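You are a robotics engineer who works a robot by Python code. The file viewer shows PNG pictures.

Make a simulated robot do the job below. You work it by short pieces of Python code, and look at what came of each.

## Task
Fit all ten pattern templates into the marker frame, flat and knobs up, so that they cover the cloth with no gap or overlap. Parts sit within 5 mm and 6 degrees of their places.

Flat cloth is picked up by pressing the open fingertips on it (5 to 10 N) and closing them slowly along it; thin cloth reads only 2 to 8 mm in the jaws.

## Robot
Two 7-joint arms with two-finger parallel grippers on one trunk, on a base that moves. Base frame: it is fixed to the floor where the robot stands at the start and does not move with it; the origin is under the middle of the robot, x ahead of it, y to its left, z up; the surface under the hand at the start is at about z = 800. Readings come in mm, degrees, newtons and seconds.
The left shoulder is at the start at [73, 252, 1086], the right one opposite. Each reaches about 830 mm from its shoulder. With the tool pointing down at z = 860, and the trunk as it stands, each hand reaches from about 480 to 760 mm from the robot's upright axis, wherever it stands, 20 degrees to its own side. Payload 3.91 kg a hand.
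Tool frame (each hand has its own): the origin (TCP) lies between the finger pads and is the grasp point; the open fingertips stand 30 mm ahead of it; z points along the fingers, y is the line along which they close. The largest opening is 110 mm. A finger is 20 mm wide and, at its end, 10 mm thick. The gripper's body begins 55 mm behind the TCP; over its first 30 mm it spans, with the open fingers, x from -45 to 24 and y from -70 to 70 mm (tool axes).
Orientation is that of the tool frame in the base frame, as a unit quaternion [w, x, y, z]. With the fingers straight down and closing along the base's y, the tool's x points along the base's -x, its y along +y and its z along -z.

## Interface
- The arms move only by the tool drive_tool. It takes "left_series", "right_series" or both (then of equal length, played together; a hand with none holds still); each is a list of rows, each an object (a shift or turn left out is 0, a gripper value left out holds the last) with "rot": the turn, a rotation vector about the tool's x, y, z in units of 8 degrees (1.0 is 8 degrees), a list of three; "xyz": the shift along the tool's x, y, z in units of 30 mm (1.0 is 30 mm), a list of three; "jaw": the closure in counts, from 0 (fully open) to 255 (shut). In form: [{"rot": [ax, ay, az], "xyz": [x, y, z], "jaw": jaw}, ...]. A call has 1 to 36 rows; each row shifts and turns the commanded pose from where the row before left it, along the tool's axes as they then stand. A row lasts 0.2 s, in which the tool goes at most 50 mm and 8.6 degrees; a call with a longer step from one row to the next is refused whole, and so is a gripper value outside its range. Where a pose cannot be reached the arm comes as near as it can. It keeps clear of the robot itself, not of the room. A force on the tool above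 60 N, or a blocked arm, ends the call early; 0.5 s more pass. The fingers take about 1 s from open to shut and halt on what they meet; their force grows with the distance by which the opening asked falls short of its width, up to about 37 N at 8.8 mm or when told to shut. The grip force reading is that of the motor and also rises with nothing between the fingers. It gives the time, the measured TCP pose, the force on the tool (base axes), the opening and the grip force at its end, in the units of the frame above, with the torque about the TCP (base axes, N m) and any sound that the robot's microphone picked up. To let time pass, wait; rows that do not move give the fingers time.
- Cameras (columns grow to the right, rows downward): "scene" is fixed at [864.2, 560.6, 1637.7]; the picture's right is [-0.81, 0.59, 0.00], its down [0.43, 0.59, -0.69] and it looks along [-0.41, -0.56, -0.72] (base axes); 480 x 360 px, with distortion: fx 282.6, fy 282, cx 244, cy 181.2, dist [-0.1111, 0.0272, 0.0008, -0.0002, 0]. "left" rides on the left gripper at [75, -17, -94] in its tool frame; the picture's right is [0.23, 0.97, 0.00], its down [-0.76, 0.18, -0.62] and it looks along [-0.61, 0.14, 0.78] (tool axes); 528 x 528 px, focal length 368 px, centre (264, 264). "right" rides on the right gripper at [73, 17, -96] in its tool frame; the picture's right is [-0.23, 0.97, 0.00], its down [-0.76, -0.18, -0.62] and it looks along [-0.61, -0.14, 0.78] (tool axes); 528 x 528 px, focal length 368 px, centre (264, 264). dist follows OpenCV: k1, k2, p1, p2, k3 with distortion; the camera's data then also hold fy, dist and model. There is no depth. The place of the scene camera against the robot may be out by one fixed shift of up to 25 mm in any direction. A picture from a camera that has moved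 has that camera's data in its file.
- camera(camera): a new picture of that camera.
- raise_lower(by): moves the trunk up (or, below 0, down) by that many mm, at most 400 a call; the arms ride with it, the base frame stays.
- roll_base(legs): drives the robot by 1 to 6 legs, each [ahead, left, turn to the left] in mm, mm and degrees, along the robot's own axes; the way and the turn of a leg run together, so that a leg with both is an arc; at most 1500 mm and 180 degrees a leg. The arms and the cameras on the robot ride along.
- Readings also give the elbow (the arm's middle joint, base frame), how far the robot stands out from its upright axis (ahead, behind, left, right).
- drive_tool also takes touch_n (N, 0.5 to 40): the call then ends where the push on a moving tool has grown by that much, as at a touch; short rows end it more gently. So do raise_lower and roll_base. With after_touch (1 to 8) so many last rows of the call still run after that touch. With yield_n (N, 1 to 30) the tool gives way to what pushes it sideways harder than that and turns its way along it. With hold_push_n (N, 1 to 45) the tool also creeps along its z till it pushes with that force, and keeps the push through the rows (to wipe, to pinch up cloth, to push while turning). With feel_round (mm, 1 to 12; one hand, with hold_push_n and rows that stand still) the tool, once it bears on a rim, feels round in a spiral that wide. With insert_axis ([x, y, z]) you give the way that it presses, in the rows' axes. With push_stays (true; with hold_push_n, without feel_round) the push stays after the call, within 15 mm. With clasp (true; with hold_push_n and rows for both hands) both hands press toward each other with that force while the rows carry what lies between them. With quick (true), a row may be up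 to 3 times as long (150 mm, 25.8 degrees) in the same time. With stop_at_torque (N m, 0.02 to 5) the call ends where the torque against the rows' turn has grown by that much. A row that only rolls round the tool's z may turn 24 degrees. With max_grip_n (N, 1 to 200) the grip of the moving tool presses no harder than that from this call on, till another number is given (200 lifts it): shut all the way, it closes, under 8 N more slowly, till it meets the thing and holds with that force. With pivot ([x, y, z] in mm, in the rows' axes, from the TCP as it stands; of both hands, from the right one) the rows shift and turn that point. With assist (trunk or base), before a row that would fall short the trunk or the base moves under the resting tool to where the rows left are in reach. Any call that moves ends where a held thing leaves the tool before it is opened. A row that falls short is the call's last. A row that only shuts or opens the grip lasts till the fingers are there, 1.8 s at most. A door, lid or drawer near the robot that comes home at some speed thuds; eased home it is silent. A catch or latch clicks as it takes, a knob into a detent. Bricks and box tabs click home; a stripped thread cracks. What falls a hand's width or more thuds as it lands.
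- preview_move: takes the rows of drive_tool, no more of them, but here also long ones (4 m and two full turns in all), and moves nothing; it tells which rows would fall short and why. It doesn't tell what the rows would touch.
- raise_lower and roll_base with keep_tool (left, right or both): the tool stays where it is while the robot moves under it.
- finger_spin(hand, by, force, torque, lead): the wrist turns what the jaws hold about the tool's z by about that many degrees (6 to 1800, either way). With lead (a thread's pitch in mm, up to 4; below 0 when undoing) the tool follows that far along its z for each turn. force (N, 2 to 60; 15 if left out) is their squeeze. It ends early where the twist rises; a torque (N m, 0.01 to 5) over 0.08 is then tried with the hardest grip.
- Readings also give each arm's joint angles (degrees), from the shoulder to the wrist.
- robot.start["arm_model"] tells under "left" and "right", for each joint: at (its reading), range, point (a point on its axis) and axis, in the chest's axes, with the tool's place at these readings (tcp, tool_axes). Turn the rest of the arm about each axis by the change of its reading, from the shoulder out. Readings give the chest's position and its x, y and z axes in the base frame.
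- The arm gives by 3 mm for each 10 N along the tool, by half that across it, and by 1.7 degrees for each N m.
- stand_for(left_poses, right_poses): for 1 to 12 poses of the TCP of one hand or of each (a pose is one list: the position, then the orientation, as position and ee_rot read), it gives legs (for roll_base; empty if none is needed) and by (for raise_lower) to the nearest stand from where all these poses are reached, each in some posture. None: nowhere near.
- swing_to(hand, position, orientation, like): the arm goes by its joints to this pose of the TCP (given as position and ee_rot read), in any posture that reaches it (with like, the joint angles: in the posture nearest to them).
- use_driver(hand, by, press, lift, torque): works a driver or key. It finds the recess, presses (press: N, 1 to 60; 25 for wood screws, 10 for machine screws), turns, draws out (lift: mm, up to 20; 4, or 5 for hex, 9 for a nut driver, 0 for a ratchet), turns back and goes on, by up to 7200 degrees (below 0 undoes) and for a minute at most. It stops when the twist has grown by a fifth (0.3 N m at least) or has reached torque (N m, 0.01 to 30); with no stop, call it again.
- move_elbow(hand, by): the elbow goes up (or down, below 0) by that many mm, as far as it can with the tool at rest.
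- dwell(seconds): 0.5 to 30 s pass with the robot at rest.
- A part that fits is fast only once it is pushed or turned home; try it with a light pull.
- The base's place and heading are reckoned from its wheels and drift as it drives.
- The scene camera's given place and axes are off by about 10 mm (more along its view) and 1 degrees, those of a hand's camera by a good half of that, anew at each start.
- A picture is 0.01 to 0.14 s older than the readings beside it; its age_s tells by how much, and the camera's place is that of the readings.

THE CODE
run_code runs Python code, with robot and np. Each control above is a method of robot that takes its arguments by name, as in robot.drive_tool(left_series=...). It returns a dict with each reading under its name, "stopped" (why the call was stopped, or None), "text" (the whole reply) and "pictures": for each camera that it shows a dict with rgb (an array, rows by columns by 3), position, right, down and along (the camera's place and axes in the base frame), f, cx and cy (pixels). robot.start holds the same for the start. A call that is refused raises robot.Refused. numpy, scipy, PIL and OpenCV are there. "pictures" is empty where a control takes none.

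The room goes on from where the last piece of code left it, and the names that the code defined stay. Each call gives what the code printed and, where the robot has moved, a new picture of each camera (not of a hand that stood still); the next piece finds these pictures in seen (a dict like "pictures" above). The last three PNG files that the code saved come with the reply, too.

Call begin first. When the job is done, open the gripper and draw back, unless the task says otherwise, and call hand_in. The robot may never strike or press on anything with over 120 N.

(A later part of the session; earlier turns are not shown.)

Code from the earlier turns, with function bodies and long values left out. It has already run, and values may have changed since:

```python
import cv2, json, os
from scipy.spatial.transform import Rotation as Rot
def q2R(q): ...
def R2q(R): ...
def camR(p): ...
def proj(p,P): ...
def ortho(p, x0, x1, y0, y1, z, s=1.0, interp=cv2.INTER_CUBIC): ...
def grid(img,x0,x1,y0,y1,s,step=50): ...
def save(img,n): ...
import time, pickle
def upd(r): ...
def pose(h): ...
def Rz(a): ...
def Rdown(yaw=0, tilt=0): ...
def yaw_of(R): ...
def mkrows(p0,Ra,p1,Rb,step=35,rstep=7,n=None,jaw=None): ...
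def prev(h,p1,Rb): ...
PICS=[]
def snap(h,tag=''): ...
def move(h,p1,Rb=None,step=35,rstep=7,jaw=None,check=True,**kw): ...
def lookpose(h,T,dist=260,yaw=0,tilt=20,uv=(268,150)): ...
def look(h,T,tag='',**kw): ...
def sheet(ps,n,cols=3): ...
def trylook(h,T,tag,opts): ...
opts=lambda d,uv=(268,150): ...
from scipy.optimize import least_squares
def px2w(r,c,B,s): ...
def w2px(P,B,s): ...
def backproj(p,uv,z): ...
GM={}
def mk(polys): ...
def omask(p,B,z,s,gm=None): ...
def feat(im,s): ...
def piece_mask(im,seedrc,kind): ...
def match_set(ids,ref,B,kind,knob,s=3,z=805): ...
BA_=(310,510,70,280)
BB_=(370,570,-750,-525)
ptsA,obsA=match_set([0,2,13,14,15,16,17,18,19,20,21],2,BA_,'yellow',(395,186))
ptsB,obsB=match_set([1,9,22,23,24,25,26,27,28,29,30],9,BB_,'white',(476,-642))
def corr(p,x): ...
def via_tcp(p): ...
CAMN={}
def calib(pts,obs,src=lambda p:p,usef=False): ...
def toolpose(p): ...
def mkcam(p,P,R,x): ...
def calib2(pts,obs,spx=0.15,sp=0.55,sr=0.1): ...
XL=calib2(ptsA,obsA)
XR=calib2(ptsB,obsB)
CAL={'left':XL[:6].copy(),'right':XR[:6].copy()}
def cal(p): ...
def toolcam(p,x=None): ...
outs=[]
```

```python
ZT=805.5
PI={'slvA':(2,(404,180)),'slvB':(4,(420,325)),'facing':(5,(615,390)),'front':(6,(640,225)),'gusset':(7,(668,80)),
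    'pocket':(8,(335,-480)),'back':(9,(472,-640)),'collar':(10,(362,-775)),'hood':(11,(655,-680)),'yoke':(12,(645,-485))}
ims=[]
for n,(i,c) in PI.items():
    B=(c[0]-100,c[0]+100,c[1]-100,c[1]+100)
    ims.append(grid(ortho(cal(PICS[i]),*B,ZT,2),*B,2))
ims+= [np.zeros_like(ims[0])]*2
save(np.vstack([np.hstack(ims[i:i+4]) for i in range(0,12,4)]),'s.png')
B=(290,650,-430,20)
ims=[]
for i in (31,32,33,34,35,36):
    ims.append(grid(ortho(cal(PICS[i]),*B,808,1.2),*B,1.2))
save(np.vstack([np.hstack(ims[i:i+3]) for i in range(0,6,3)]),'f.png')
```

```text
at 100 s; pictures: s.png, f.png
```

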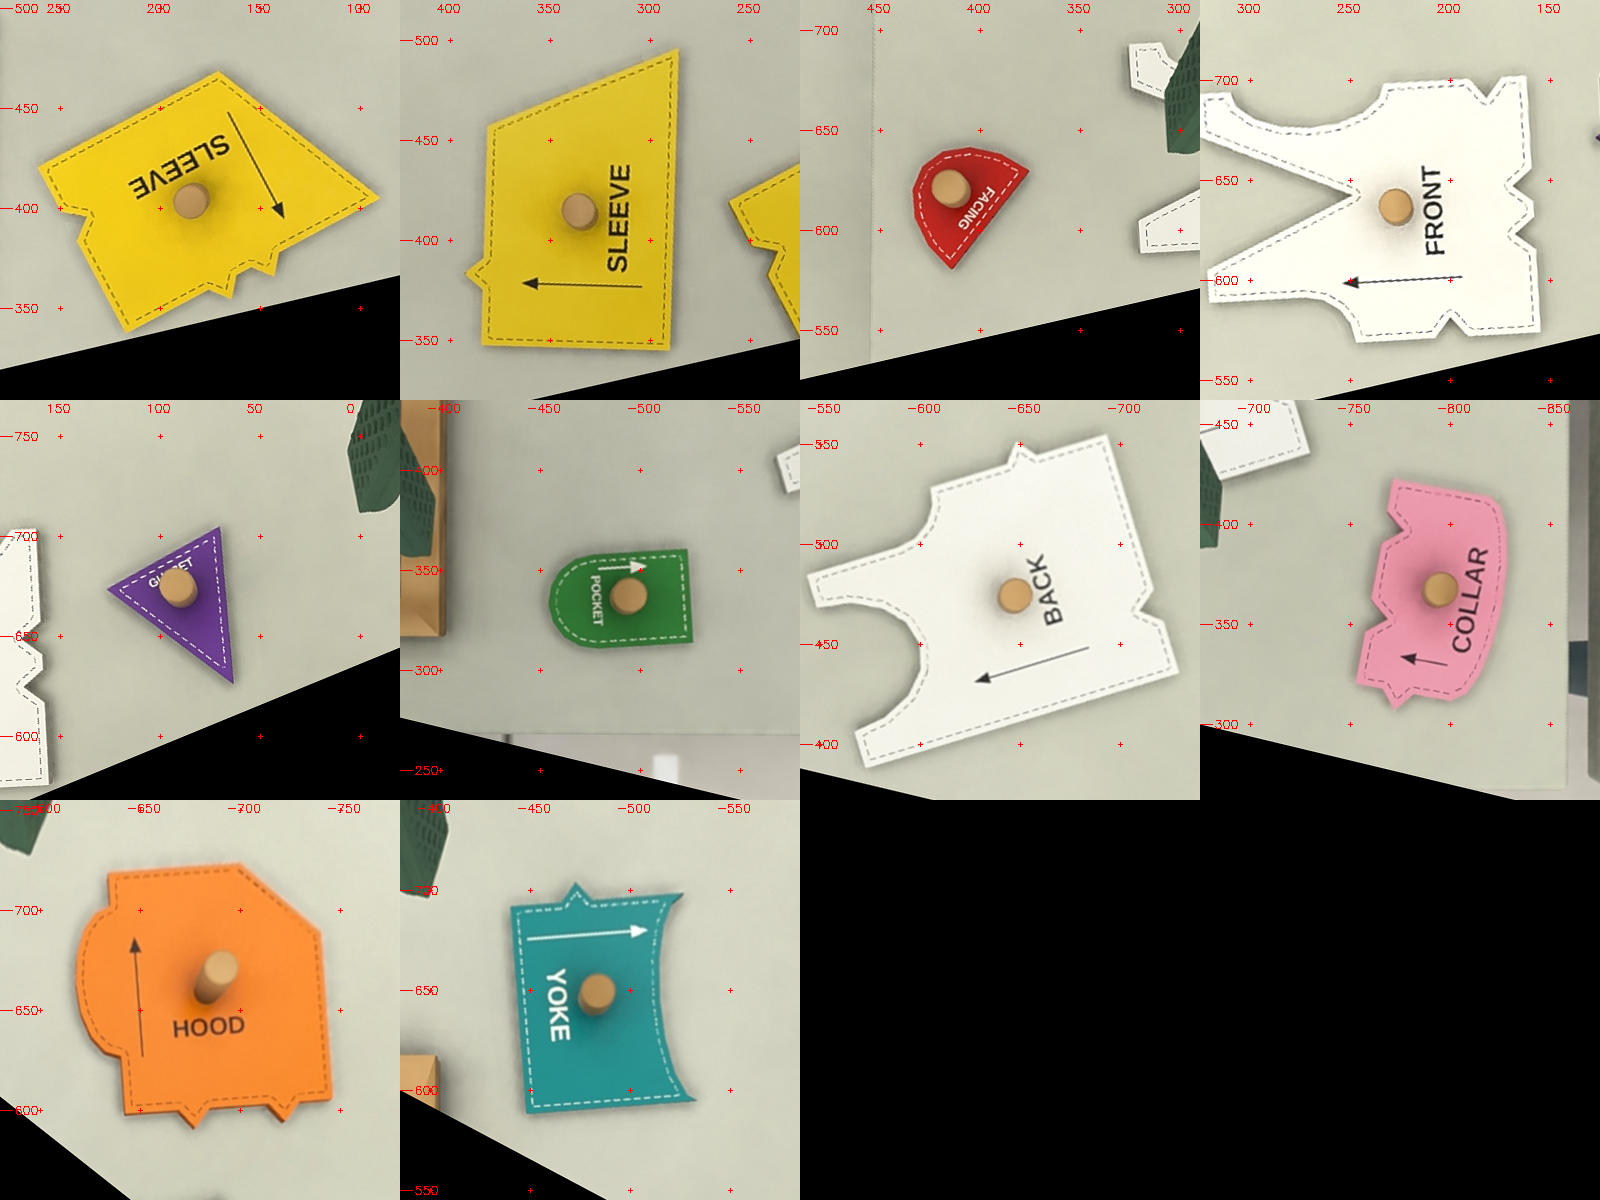

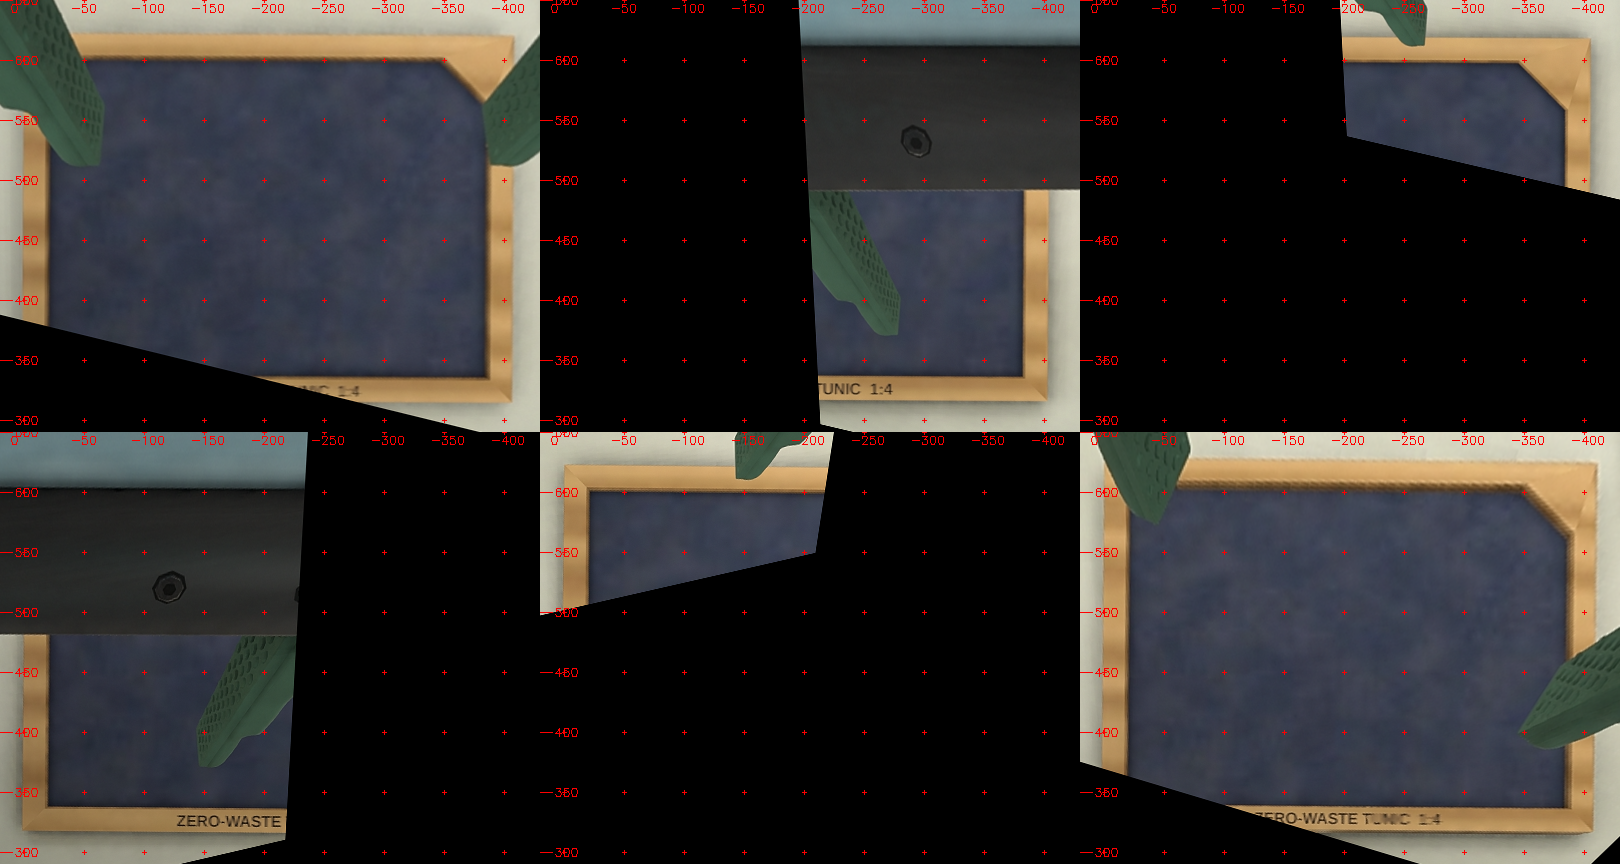

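```python
from scipy import ndimage as ndi
def rot2(a): a=np.radians(a); return np.array([[np.cos(a),-np.sin(a)],[np.sin(a),np.cos(a)]])
SEED={'slvA':(375,205),'slvB':(365,330),'facing':(598,418),'front':(680,190),'gusset':(648,75),'pocket':(322,-505),'back':(510,-650),'collar':(395,-795),'hood':(620,-715),'yoke':(608,-480)}
OUT={}; ims=[]
def outline(q,c,seed,z=ZT,s=4,half=110,white=False):
    B=(c[0]-half,c[0]+half,c[1]-half,c[1]+half)
    im=ortho(q,*B,z,s); f=im.astype(np.float32)
    sc,sr=np.round(w2px(seed,B,s)).astype(int)
    col=np.median(f[sr-8:sr+8,sc-8:sc+8].reshape(-1,3),0)
    d=np.linalg.norm(f-col,axis=2)
    m=(d<(32 if white else 55)).astype(np.uint8)
    m=cv2.morphologyEx(m,cv2.MORPH_CLOSE,cv2.getStructuringElement(cv2.MORPH_ELLIPSE,(2*s+1,2*s+1)))
    lab,_=ndi.label(m); m=ndi.binary_fill_holes(lab==lab[sr,sc])
    cs,_=cv2.findContours(m.astype(np.uint8),cv2.RETR_EXTERNAL,cv2.CHAIN_APPROX_NONE); cc=max(cs,key=cv2.contourArea)[:,0]
    return px2w(cc[:,1],cc[:,0],B,s),im,B
for n,(i,c) in PI.items():
    w,im,B=outline(cal(PICS[i]),c,SEED[n],white=n in('front','back'))
    OUT[n]=w
    im=im.copy(); cv2.polylines(im,[np.round(w2px(w,B,4)).astype(np.int32)],True,(0,0,255),1)
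    ims.append(cv2.resize(im,None,fx=.5,fy=.5,interpolation=cv2.INTER_AREA))
    print(n,round(cv2.contourArea(w.astype(np.float32))))
print(sum(cv2.contourArea(w.astype(np.float32)) for w in OUT.values()),360*260-800)
ims+= [np.zeros_like(ims[0])]*2
save(np.vstack([np.hstack(ims[i:i+4]) for i in range(0,12,4)]),'s.png')
```

```text
slvA 11439
slvB 12185
facing 2048
front 15331
gusset 2342
pocket 3036
back 16484
collar 6445
hood 12991
yoke 7738
90038.65625 92800
at 100 s; pictures: s.png
```

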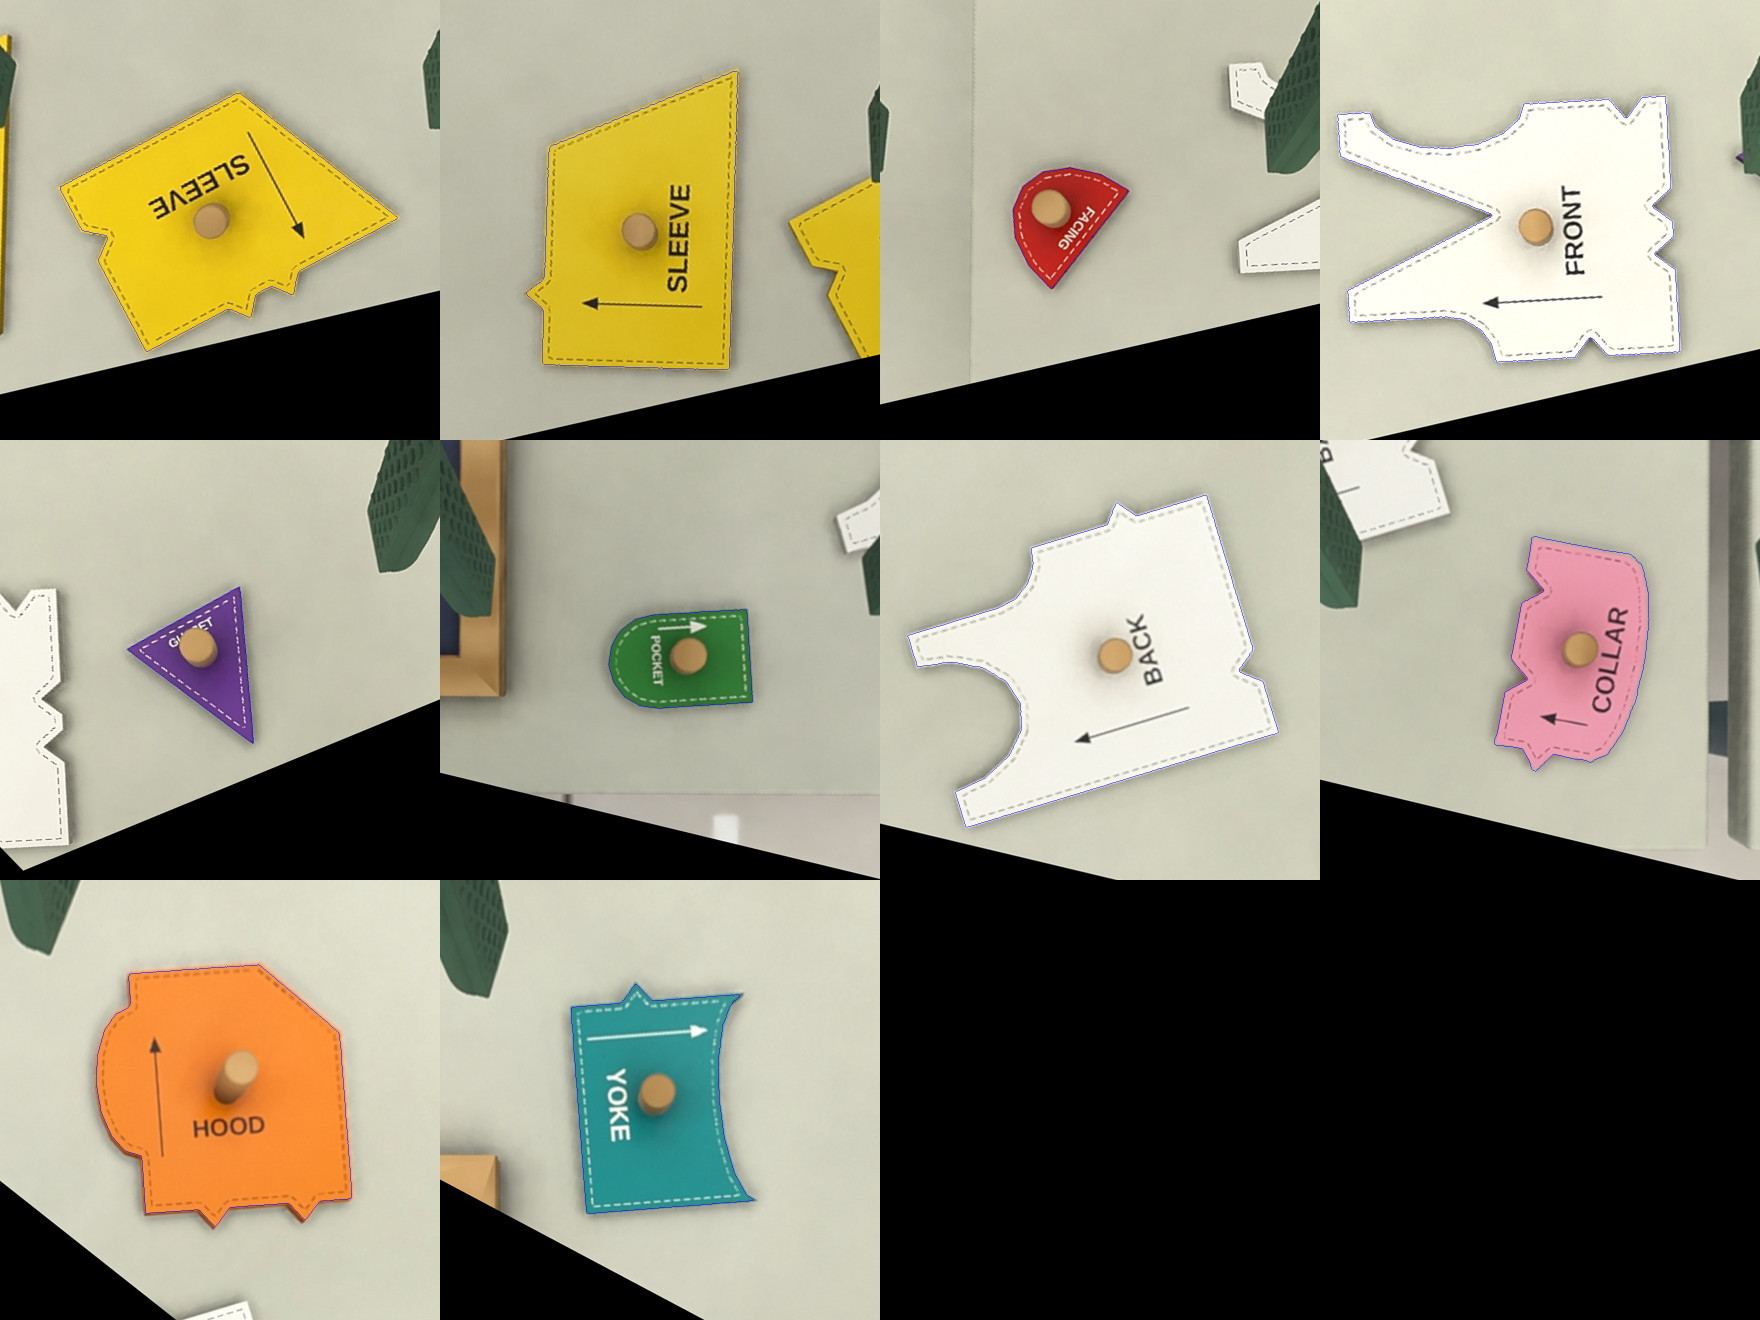

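```python
for h in ('left','right'):
    p=dict(robot.start['pictures'][h]); p['hand']=h; p['tag']='start'; p['tp']=np.array(robot.start[h+'_position']); p['tR']=q2R(robot.start[h+'_ee_rot']); p['id']=len(PICS); PICS.append(p)
print(len(PICS))
def zoomrow(ids,c,z,half=30,s=5):
    B=(c[0]-half,c[0]+half,c[1]-half,c[1]+half)
    return np.hstack([cv2.putText(grid(ortho(cal(PICS[i]),*B,z,s),*B,s,10),str(i),(130,290),0,.7,(0,255,0),2) for i in ids])
z=812
rows=[zoomrow([31,32,36,38,8],(335,-385),z),zoomrow([31,33,36,38,12],(590,-375),z),zoomrow([34,21,13,20,0],(335,-20),z),zoomrow([35,37,36,13,31],(600,-20),z)]
save(np.vstack(rows),'s.png')
```

```text
39
at 100 s; pictures: s.png
```

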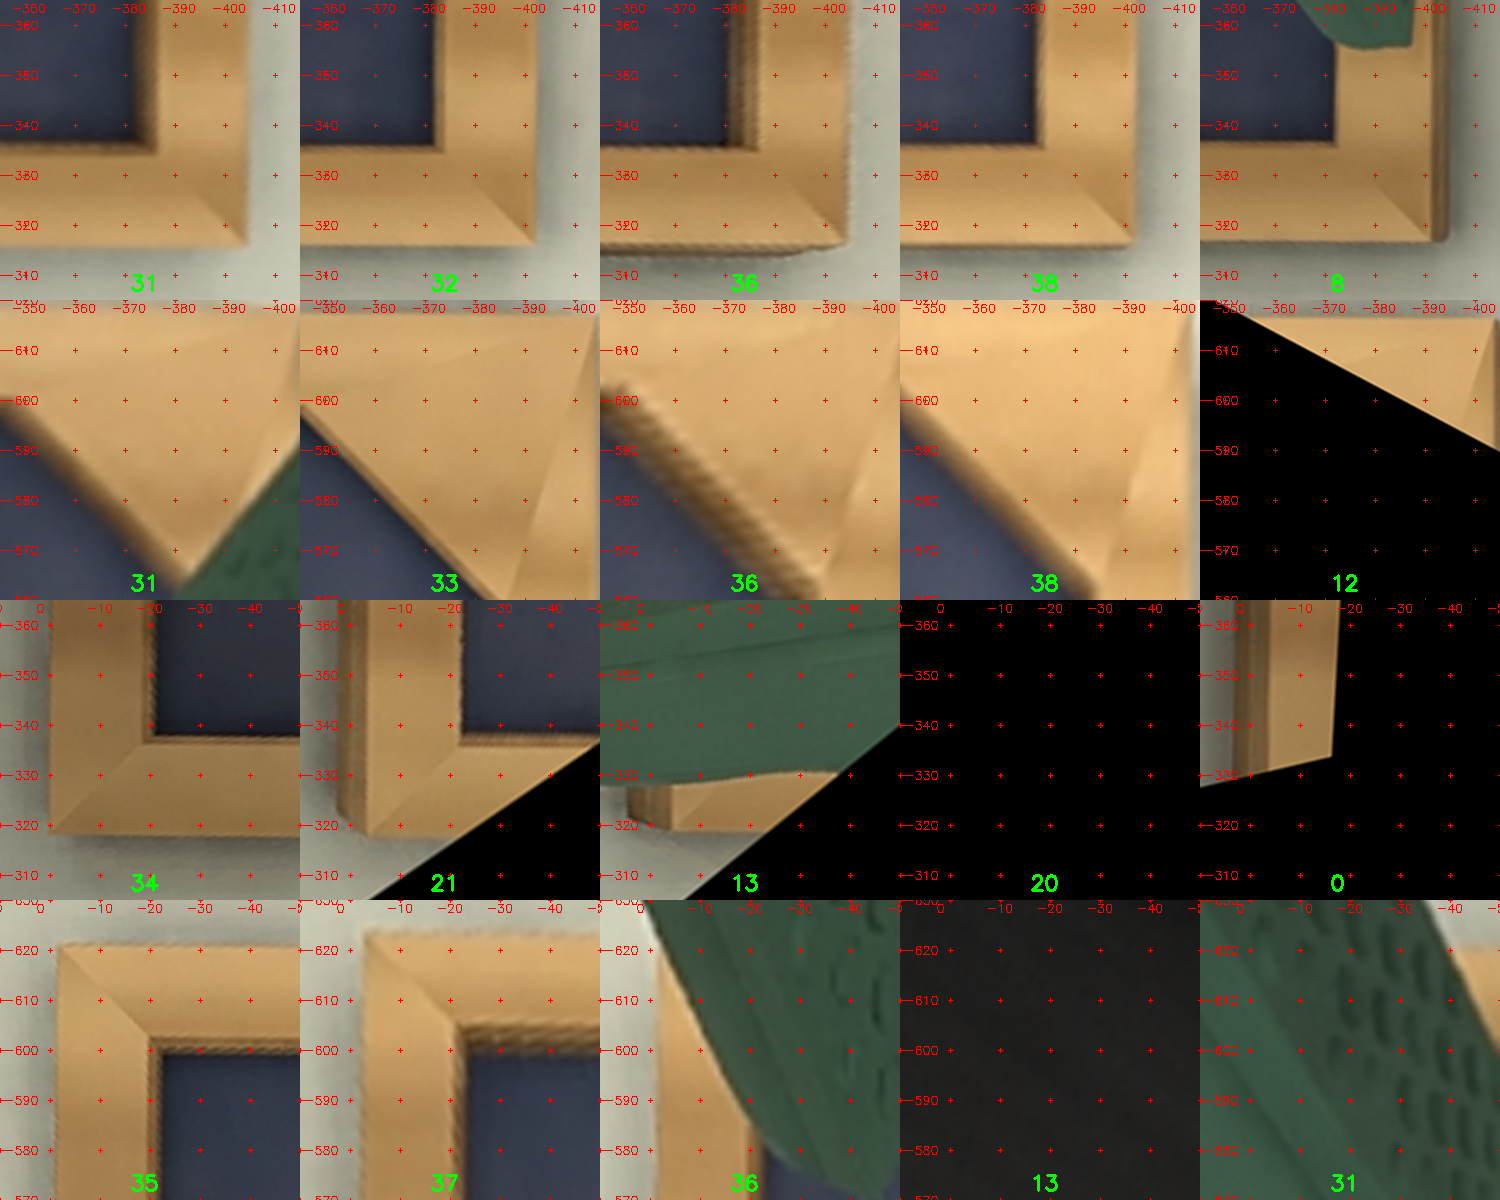

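```python
from scipy.spatial import cKDTree
# present heading of each grain arrow (deg from +x toward +y); a piece is turned by minus that to lie in the layout
ANG={'slvA':-152.5,'slvB':88.5,'facing':None,'front':93,'gusset':None,'pocket':-86.5,'back':106.5,'collar':79.5,'hood':4.5,'yoke':-85.5}
ANG['facing']=-127.5; ANG['gusset']=29
def dom_angle(w,a0):
    # refine the heading from edges that are near to the axes
    ws=ndi.gaussian_filter1d(w,10,axis=0,mode='wrap'); 
    best=None
    for a in np.arange(a0-5,a0+5,0.05):
        v=ws@rot2(-a).T; sc=0
        for k in (0,1):
            hh=ndi.gaussian_filter1d(np.histogram(v[:,k]-v[:,k].mean(),np.arange(-150,150,0.1))[0].astype(float),2); sc+=(hh**2).sum()
        if best is None or sc>best[0]: best=(sc,a)
    return best[1]
CAN={}; POSE0={}
def resample(w,d=0.5):
    w=ndi.gaussian_filter1d(w,2,axis=0,mode='wrap')
    w=np.vstack([w,w[:1]]); L=np.r_[0,np.cumsum(np.linalg.norm(np.diff(w,axis=0),axis=1))]
    t=np.arange(0,L[-1],d); o=np.c_[np.interp(t,L,w[:,0]),np.interp(t,L,w[:,1])]
    if cv2.contourArea(o.astype(np.float32),True)<0: o=o[::-1]
    return o
for n,w in OUT.items():
    a=dom_angle(w,ANG[n]); M=cv2.moments(w.astype(np.float32)); c=np.array([M['m10'],M['m01']])/M['m00']
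    CAN[n]=resample((w-c)@rot2(-a).T); POSE0[n]=np.array([c[0],c[1],a])
    print(n,np.round(POSE0[n],1),'x',np.round([CAN[n][:,0].min(),CAN[n][:,0].max(),np.ptp(CAN[n][:,0])],1),'y',np.round([CAN[n][:,1].min(),CAN[n][:,1].max(),np.ptp(CAN[n][:,1])],1))
def place(n,P): return CAN[n]@rot2(P[2]).T+P[:2]
def ext(n): c=CAN[n]; return c[:,0].min(),c[:,0].max(),c[:,1].min(),c[:,1].max()
# frame coordinates: origin in the middle, x up (far), y left
L={}
e=ext('back'); L['back']=[130-e[1],180-e[3],0]
e=ext('hood'); L['hood']=[130-e[1],-180-e[2],0]
e=ext('slvB'); L['slvB']=[-130-e[0],180-e[3],0]
e=ext('yoke'); L['yoke']=[-130-e[0],-180-e[2],0]
e=ext('slvA'); L['slvA']=[-130-e[0],-75-e[2],0]
e=ext('front'); L['front']=[130-e[1],-75-e[2],0]
e=ext('collar'); L['collar']=[10-e[1],-180-e[2],0]
e=ext('pocket'); L['pocket']=[130-e[1],137,0]
e=ext('gusset'); L['gusset']=[130-e[1],-17,0]
e=ext('facing'); L['facing']=[130-e[1],60,0]
L={k:np.array(v,float) for k,v in L.items()}
COL={'slvA':(240,200,20),'slvB':(220,220,60),'facing':(200,30,30),'front':(235,235,235),'gusset':(120,50,160),'pocket':(40,150,50),'back':(200,200,210),'collar':(240,150,180),'hood':(255,140,40),'yoke':(30,150,150)}
def drawlay(L,fn,s=4):
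    B=(-140,140,-190,190); im=np.zeros((280*s,380*s,3),np.float32)
    for n,P in L.items():
        m=np.zeros(im.shape[:2],np.uint8); cv2.fillPoly(m,[np.round(w2px(place(n,P),B,s)*16).astype(np.int32)],255,cv2.LINE_AA,4)
        im+=m[...,None]/255*np.array(COL[n])*0.75
    im=np.clip(im,0,255).astype(np.uint8)
    cv2.polylines(im,[np.round(w2px(np.array([[-130,180],[130,180],[130,-140],[90,-180],[-130,-180]]),B,s)).astype(np.int32)],True,(0,120,255),1)
    save(im,fn)
drawlay(L,'lay.png',3)
```

```text
slvA [ 405.3  182.1 -152. ] x [-50.1  52.  102.1] y [-62.3  79.9 142.2]
slvB [411.3 333.   88.3] x [-44.8  57.7 102.5] y [-84.3  65.2 149.5]
facing [ 616.1  409.  -128.1] x [-24.7  18.1  42.8] y [-31.   31.1  62.2]
front [633.9 225.4  93.2] x [-67.2  97.4 164.6] y [-64.5  63.7 128.3]
gusset [667.9  86.6  29.1] x [-47.1  24.2  71.3] y [-31.7  31.8  63.5]
pocket [ 335.1 -492.1  -86.5] x [-37.7  33.   70.7] y [-23.4  23.5  46.9]
back [ 472.3 -646.2  106.9] x [-68.9  94.6 163.5] y [-74.1  59.3 133.3]
collar [ 365.3 -793.3   79.5] x [-34.2  32.5  66.7] y [-53.7  61.5 115.2]
hood [ 658.6 -683.     4.2] x [-65.9  62.9 128.9] y [-59.2  64.3 123.5]
yoke [ 643.2 -481.3  -85.6] x [-37.2  47.3  84.5] y [-52.4  60.  112.4]
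at 100 s; pictures: lay.png
```

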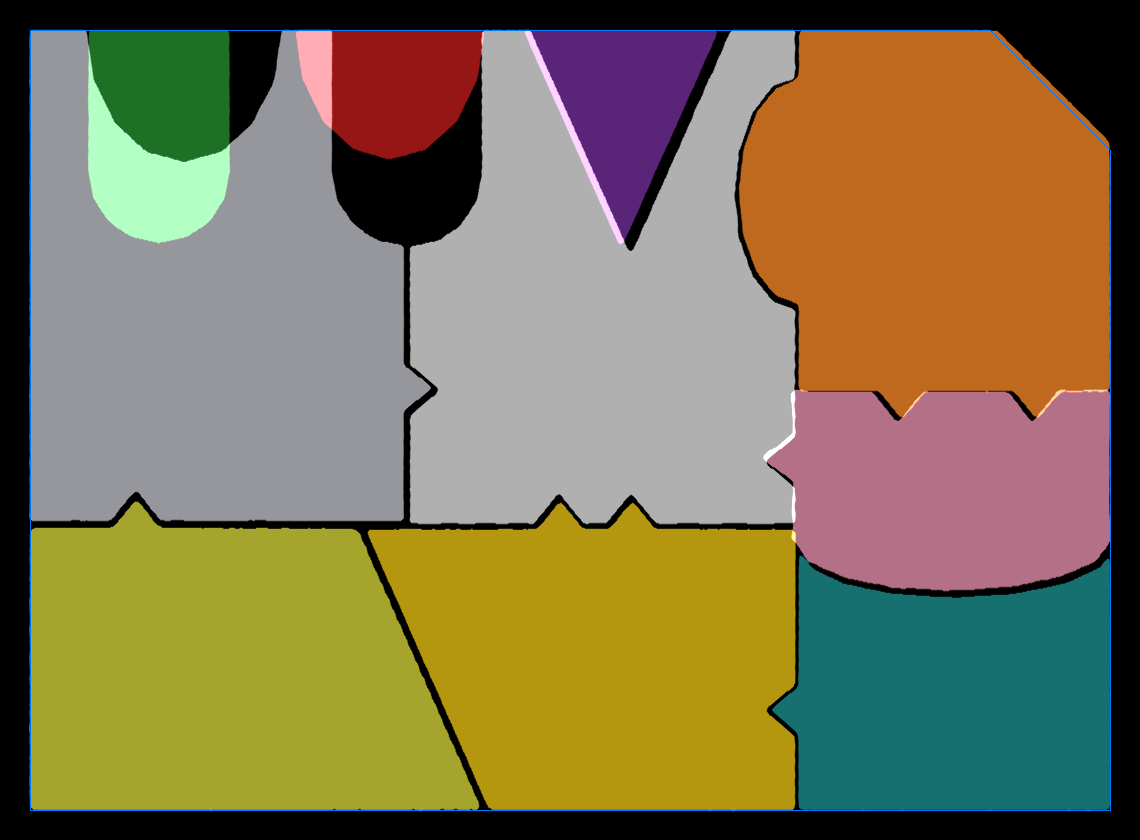

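```python
def cyl_sil(q,x,y,r,z0,z1,n=48):
    a=np.linspace(0,2*np.pi,n,endpoint=False)
    P=np.vstack([np.c_[x+r*np.cos(a),y+r*np.sin(a),np.full(n,z)] for z in (z0,z1)])
    uv=proj(q,P); return uv[cv2.convexHull(uv.astype(np.float32),returnPoints=False)[:,0]],uv[:n],uv[n:]
def knobview(q,x,y,r,z0,z1,S=6,half=28,draw=True):
    sil,b,t=cyl_sil(q,x,y,r,z0,z1); c=sil.mean(0)
    M=np.array([[S,0,-S*(c[0]-half)],[0,S,-S*(c[1]-half)]])
    im=cv2.warpAffine(q['rgb'],M,(2*half*S,2*half*S),flags=cv2.INTER_CUBIC)
    if draw:
        for P,col in((b,(255,0,0)),(t,(0,0,255))):
            for u in P[::2]: cv2.circle(im,tuple(np.round(M@np.r_[u,1]).astype(int)),1,col,-1)
    return im
def sample(img,uv):
    uv=np.asarray(uv,np.float32); sh=uv.shape[:-1]
    o=np.stack([ndi.map_coordinates(img[...,k].astype(np.float32),[uv[...,1].ravel(),uv[...,0].ravel()],order=1,mode='nearest') for k in range(img.shape[2])],-1)
    return o.reshape(*sh,-1)
def knob_score(q,x,y,r,z0,z1):
    sil,_,_=cyl_sil(q,x,y,r,z0,z1); P=np.vstack([sil,sil[:1]]); Ls=np.r_[0,np.cumsum(np.linalg.norm(np.diff(P,axis=0),axis=1))]
    t=np.linspace(0,Ls[-1],80,endpoint=False); u=np.c_[np.interp(t,Ls,P[:,0]),np.interp(t,Ls,P[:,1])]
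    tg=np.roll(u,-1,0)-np.roll(u,1,0); nn=np.c_[tg[:,1],-tg[:,0]]; nn/=np.linalg.norm(nn,axis=1)[:,None]
    return np.sqrt(np.linalg.norm(sample(q['rgb'],u+0.8*nn)-sample(q['rgb'],u-0.8*nn),axis=1)).mean()
from scipy.optimize import minimize
ims=[]
for i in [9,22,23,24,26,28,30,1]:
    q=cal(PICS[i])
    best=max([(knob_score(q,472.3+dx,-646+dy,7.5,ZT,ZT+h),dx,dy,h) for dx in np.arange(-3,3.1,1) for dy in np.arange(-3,3.1,1) for h in (20,24,28,32)])
    s=minimize(lambda v:-knob_score(q,v[0],v[1],v[2],ZT,ZT+v[3]),[472.3+best[1],-646+best[2],7.5,best[3]],method='Nelder-Mead',options=dict(initial_simplex=np.array([472.3+best[1],-646+best[2],7.5,best[3]])+np.vstack([np.zeros(4),np.diag([.5,.5,.3,2])])))
    print(i,np.round(s.x,1),round(s.fun,1)); ims.append(knobview(q,*s.x[:3],ZT,ZT+s.x[3]))
save(np.vstack([np.hstack(ims[:4]),np.hstack(ims[4:])]),'s.png')
```

```text
9 [ 473.3 -646.9    8.3   10.7] -9.2
22 [ 474.4 -645.7    7.8   17.4] -9.6
23 [ 474.6 -645.6    8.2   13.4] -9.8
24 [ 473.1 -643.7    8.1   15.4] -9.9
26 [ 472.5 -647.6    7.9   16.4] -9.4
28 [ 470.  -646.2    7.9   16.8] -10.1
30 [ 471.3 -647.9    7.9   18.8] -9.7
1 [ 473.6 -647.     7.8   18. ] -9.8
at 100 s; pictures: s.png
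```

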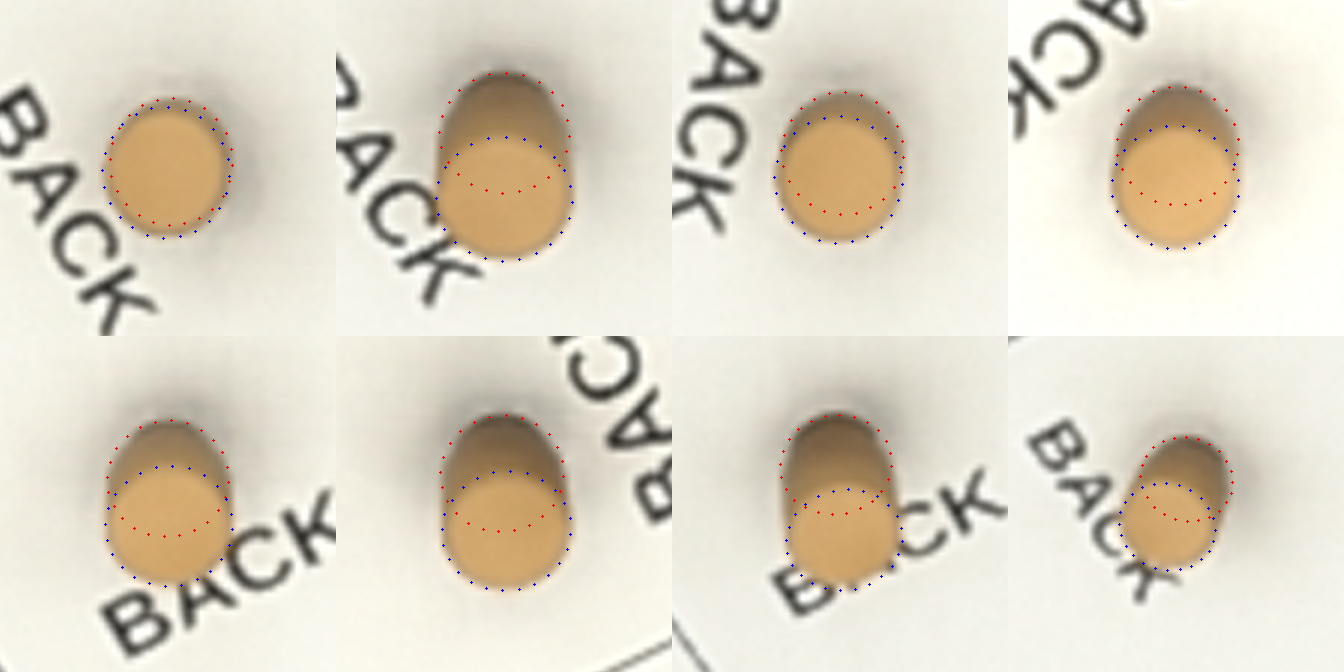

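```python
def crop(p,P,half=30,S=6):
    q=cal(p); c=proj(q,np.array(P,float)); M=np.array([[S,0,-S*(c[0]-half)],[0,S,-S*(c[1]-half)]])
    return cv2.warpAffine(q['rgb'],M,(2*half*S,2*half*S),flags=cv2.INTER_CUBIC)
ims=[crop(PICS[3],(405,182,818)),crop(PICS[2],(411,333,818)),crop(PICS[20],(411,333,818)),crop(PICS[7],(634,225,818)),
     crop(PICS[9],(365,-793,818)),crop(PICS[30],(365,-793,818)),crop(PICS[28],(335,-492,818)),crop(PICS[11],(658,-683,818))]
save(np.vstack([np.hstack(ims[:4]),np.hstack(ims[4:])]),'s.png')
```

```text
at 100 s; pictures: s.png
```

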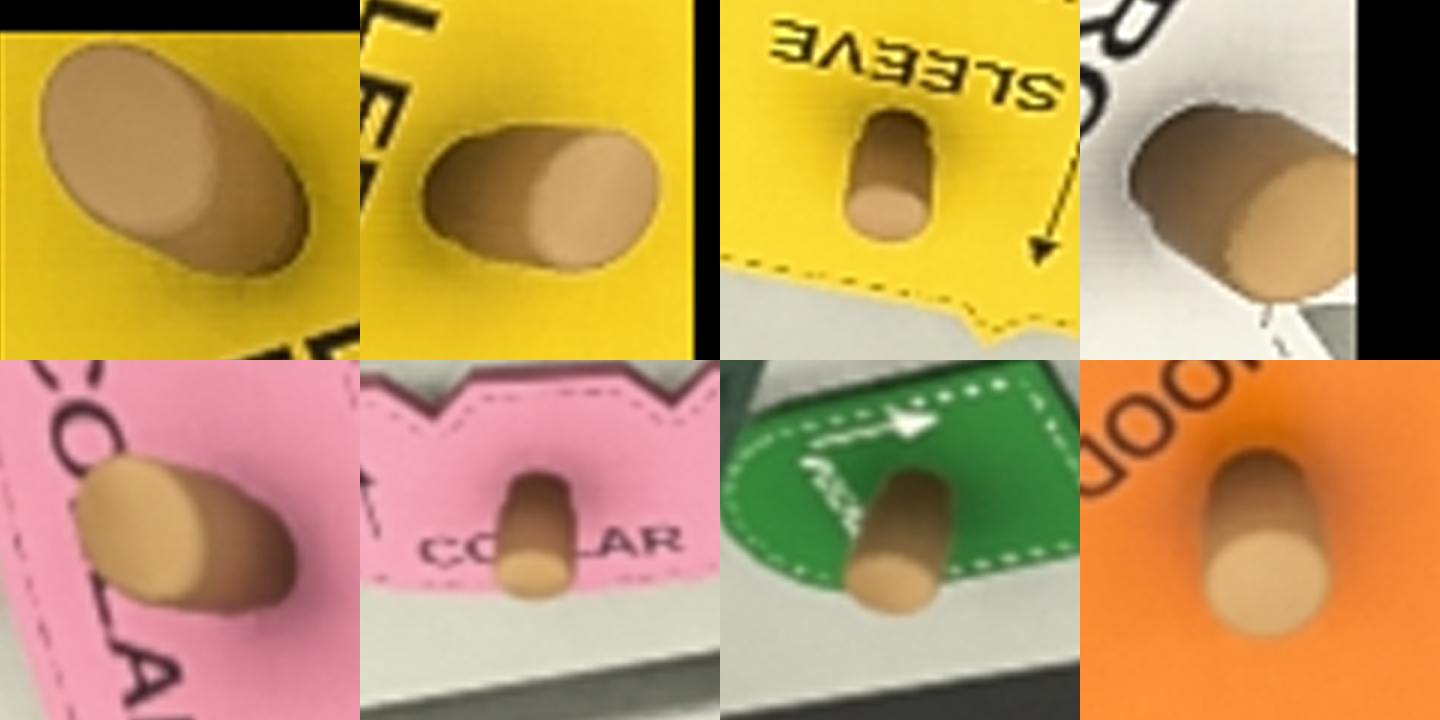

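```python
FM=dict(H=262,W=361.5,c=39.5,rw=20,zf=809.5,zt=816,zw=815)
FP=np.array([468.,-202.,-0.3])
def T2(P,z=0):
    T=np.eye(4); T[:2,:2]=rot2(P[2]); T[:2,3]=P[:2]; T[2,3]=z; return T
def tf(T,P): return np.asarray(P)@T[:3,:3].T+T[:3,3]
def frame_edges(M,step=6):
    H,W,c=M['H']/2,M['W']/2,M['c']
    V=np.array([[-H,W],[H,W],[H,-W+c],[H-c,-W],[-H,-W]]); E=[]
    def add(V,kind,Ns):
        for k in range(len(V)):
            a,b=V[k],V[(k+1)%len(V)]; d=(b-a)/np.linalg.norm(b-a); nrm=np.array([-d[1],d[0]])
            if nrm@(a+b)<0: nrm=-nrm
            for t in (np.arange(Ns[k])+1)/(Ns[k]+1): E.append(np.r_[a+(b-a)*t,nrm,kind])
    add(V,0,[43,52,8,36,59])
    r=M['rw']; add(np.array([[-H-r,W+r],[H+r,W+r],[H+r,-W-r],[-H-r,-W-r]]),1,[30,40,30,40])
    return np.array(E)
def frame_pts(M,FP,campos):
    E=frame_edges(M); P=E[:,:2]@rot2(FP[2]).T+FP[:2]; N=E[:,2:4]@rot2(FP[2]).T
    facing=((campos[:2]-P)*N).sum(1)<0   # camera is on the inner side
    z=np.where(E[:,4]==0,np.where(facing,M['zf'],M['zw']),M['zt'])
    ok=(E[:,4]==0)|facing
    return np.c_[P,z],np.c_[N,np.zeros(len(N))],E[:,4],ok
def inmask(gm,uv):
    u=np.round(uv).astype(int); ok=(u[...,0]>=0)&(u[...,0]<528)&(u[...,1]>=0)&(u[...,1]<528)
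    return ok&(gm[np.clip(u[...,1],0,527),np.clip(u[...,0],0,527)]>0)
def frame_meas(q,M,FP,gm=None,rng=5.0):
    if gm is None: gm=GM[q['hand']]
    P,N,kind,ok=frame_pts(M,FP,q['position'])
    uv=proj(q,P); Tn=np.c_[-N[:,1],N[:,0],N[:,2]]
    tg=proj(q,P+Tn)-uv; tg/=np.linalg.norm(tg,axis=1)[:,None]+1e-9; nn=np.c_[tg[:,1],-tg[:,0]]
    dn=((proj(q,P+N)-uv)*nn).sum(1); nn*=np.sign(dn)[:,None]; ppm=np.abs(dn)
    out=[]
    for k in np.nonzero(ok)[0]:
        if not inmask(gm,uv[k]): continue
        R_=max(rng*ppm[k],3.5)+2; ts=np.arange(-R_,R_+.01,0.25)
        if R_>60: continue
        S=uv[k]+ts[:,None,None]*nn[k]+np.arange(-2,3)[None,:,None]*tg[k]
        if not inmask(gm,S).all(): continue
        c=sample(q['rgb'],S).mean(1)
        if kind[k]==0:
            sg=c[:,0]-c[:,2]
            if not(sg[:4].mean()<-2 and c[:4].mean()<95 and sg[-4:].mean()>25): continue
            j=np.nonzero(sg>(10))[0][0]
            lo=np.median(sg[max(0,j-16):max(1,j-8)]); hi=sg[min(j+7,len(sg)-1)]; th=(lo+hi)/2
            j=np.nonzero(sg>th)[0][0]
        else:
            sg=c[:,2]
            if not(c[0,0]-c[0,2]>45 and abs(c[-1,0]-c[-1,2])<35 and sg[-1]>sg[0]+20): continue
            g=ndi.gaussian_filter1d(sg,2,order=1); j0=np.argmax(g)
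            th=(sg[max(0,j0-8)]+sg[min(len(sg)-1,j0+8)])/2; jj=np.nonzero(sg[max(0,j0-8):]>th)[0]
            if len(jj)==0: continue
            j=jj[0]+max(0,j0-8)
        if j==0 or sg[j]==sg[j-1]: continue
        t=ts[j-1]+0.25*(th-sg[j-1])/(sg[j]-sg[j-1])
        out.append(np.r_[k,uv[k]+t*nn[k],nn[k]])
    return np.array(out).reshape(-1,5)
def dcam(p,d):
    P,R=toolpose(p); return mkcam(p,P+d[:3],Rot.from_rotvec(np.radians(d[3:6])).as_matrix()@R,CAL[p['hand']])
def fit_frame(ids,M,FP,keys,sp=0.7,sr=0.12,rng=5):
    ms={i:frame_meas(cal(PICS[i]),M,FP,rng=rng) for i in ids}; ms={i:m for i,m in ms.items() if len(m)>8}
    ids=list(ms); nk=len(keys); TPs={i:toolpose(PICS[i]) for i in ids}
    def res(x):
        MM=dict(M); MM.update(zip(keys,x[3:3+nk])); d=x[3+nk:].reshape(-1,6); r=[]
        for k,i in enumerate(ids):
            p=PICS[i]; q=mkcam(p,TPs[i][0]+d[k,:3],Rot.from_rotvec(np.radians(d[k,3:])).as_matrix()@TPs[i][1],CAL[p['hand']])
            P,_,_,_=frame_pts(MM,x[:3],q['position']); m=ms[i]
            r.append(((proj(q,P[m[:,0].astype(int)])-m[:,1:3])*m[:,3:5]).sum(1)/1.0)
        return np.concatenate(r+[(d[:,:3]/sp).ravel(),(d[:,3:]/sr).ravel()])
    s=least_squares(res,np.r_[FP,[M[k] for k in keys],np.zeros(6*len(ids))],loss='soft_l1',x_scale='jac',max_nfev=15)
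    MM=dict(M); MM.update(zip(keys,s.x[3:3+nk])); d=s.x[3+nk:].reshape(-1,6); sd=np.sqrt(np.diag(np.linalg.inv(s.jac.T@s.jac)))
    print('FP',np.round(s.x[:3],2),{k:round(v,2) for k,v in MM.items()},'sd',np.round(sd[:3+nk],2),'rms px',round(s.fun[:-6*len(ids)].std(),2))
    for k,i in enumerate(ids): print('  ',i,PICS[i]['hand'],len(ms[i]),np.round(d[k],2))
    return MM,s.x[:3]
t0=time.time()
FM,FP=fit_frame([31,32,33,34,35,36,37,38,8,21,12],FM,FP,['H','W','c','rw','zf','zt','zw'])
print(time.time()-t0)
```

```text
FP [ 4.6760e+02 -2.0232e+02 -4.2000e-01] {'H': np.float64(261.12), 'W': np.float64(361.0), 'c': np.float64(38.52), 'rw': np.float64(20.7), 'zf': np.float64(810.8), 'zt': np.float64(815.43), 'zw': np.float64(814.45)} sd [0.33 0.29 0.06 0.56 0.63 0.34 0.13 0.82 0.86 1.31] rms px 1.08
   31 right 203 [-0.1   0.26  0.6   0.06  0.01 -0.08]
   32 right 84 [ 0.14 -0.33 -0.16 -0.02 -0.02  0.06]
   33 right 69 [ 0.15 -0.09 -0.31 -0.01 -0.02 -0.13]
   34 left 85 [ 0.34  0.02  0.4  -0.02 -0.04 -0.01]
   35 left 72 [-0.1  -0.43  0.09 -0.04  0.01  0.1 ]
   36 left 222 [ 0.45 -0.16 -0.07 -0.01  0.05  0.11]
   37 left 109 [-0.26  0.01 -0.25  0.    0.04  0.13]
   38 right 132 [-0.05  0.02 -0.09  0.    0.   -0.13]
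   8 right 10 [-0.65  0.42  0.07  0.02  0.03  0.01]
   21 left 26 [ 0.01  0.27 -0.13  0.04  0.01  0.03]
23.43405532836914
at 100 s; pictures: none, as the robot has not moved
```

```python
ims=[]
for i in (31,32,33,34,35,36):
    q=cal(PICS[i]); m=frame_meas(q,FM,FP,rng=3); P,_,kind,_=frame_pts(FM,FP,q['position']); k=m[:,0].astype(int)
    r=((proj(q,P[k])-m[:,1:3])*m[:,3:5]).sum(1)
    im=q['rgb'][:360].copy()
    for u,nn,e in zip(m[:,1:3],m[:,3:5],r):
        cv2.line(im,tuple(np.round(u).astype(int)),tuple(np.round(u-nn*e*10).astype(int)),(255,0,0),1)
    ims.append(im)
save(np.vstack([np.hstack(ims[:3]),np.hstack(ims[3:])]),'f.png')
KN={}; ims=[]
K0={'slvA':(404,184),'slvB':(413,334),'facing':(619,413),'front':(635,226),'gusset':(672,90),'pocket':(335,-493),'back':(472,-646),'collar':(365,-793),'hood':(659,-683),'yoke':(645,-482)}
for n,(i,c) in PI.items():
    q=cal(PICS[i]); k=np.array(K0[n],float)
    best=max([(knob_score(q,k[0]+dx,k[1]+dy,8,ZT+7,ZT+22),dx,dy) for dx in np.arange(-5,5.1,1) for dy in np.arange(-5,5.1,1)])
    x0=k+best[1:]
    s=minimize(lambda v:-knob_score(q,v[0],v[1],8,ZT+7,ZT+22),x0,method='Nelder-Mead',options=dict(initial_simplex=x0+np.array([[0,0],[.5,0],[0,.5]])))
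    KN[n]=rot2(-POSE0[n][2])@(s.x-POSE0[n][:2]); print(n,np.round(s.x,1),np.round(KN[n],1))
    ims.append(knobview(q,*s.x,8,ZT+7,ZT+22,S=5))
save(np.vstack([np.hstack(ims[:5]),np.hstack(ims[5:])]),'s.png')
```

```text
slvA [405.4 182. ] [0.  0.2]
slvB [411.5 333. ] [-0.1 -0.1]
facing [618.  411.5] [-3.1 -0. ]
front [633.8 225.7] [0.3 0.1]
gusset [671.1  88.3] [3.6 0. ]
pocket [ 334.9 -492.1] [ 0.  -0.1]
back [ 472.1 -645.9] [0.4 0. ]
collar [ 365.  -792.7] [0.5 0.4]
hood [ 657.3 -682.2] [-1.2  0.9]
yoke [ 643.3 -481.3] [0.1 0.1]
at 100 s; pictures: f.png, s.png
```

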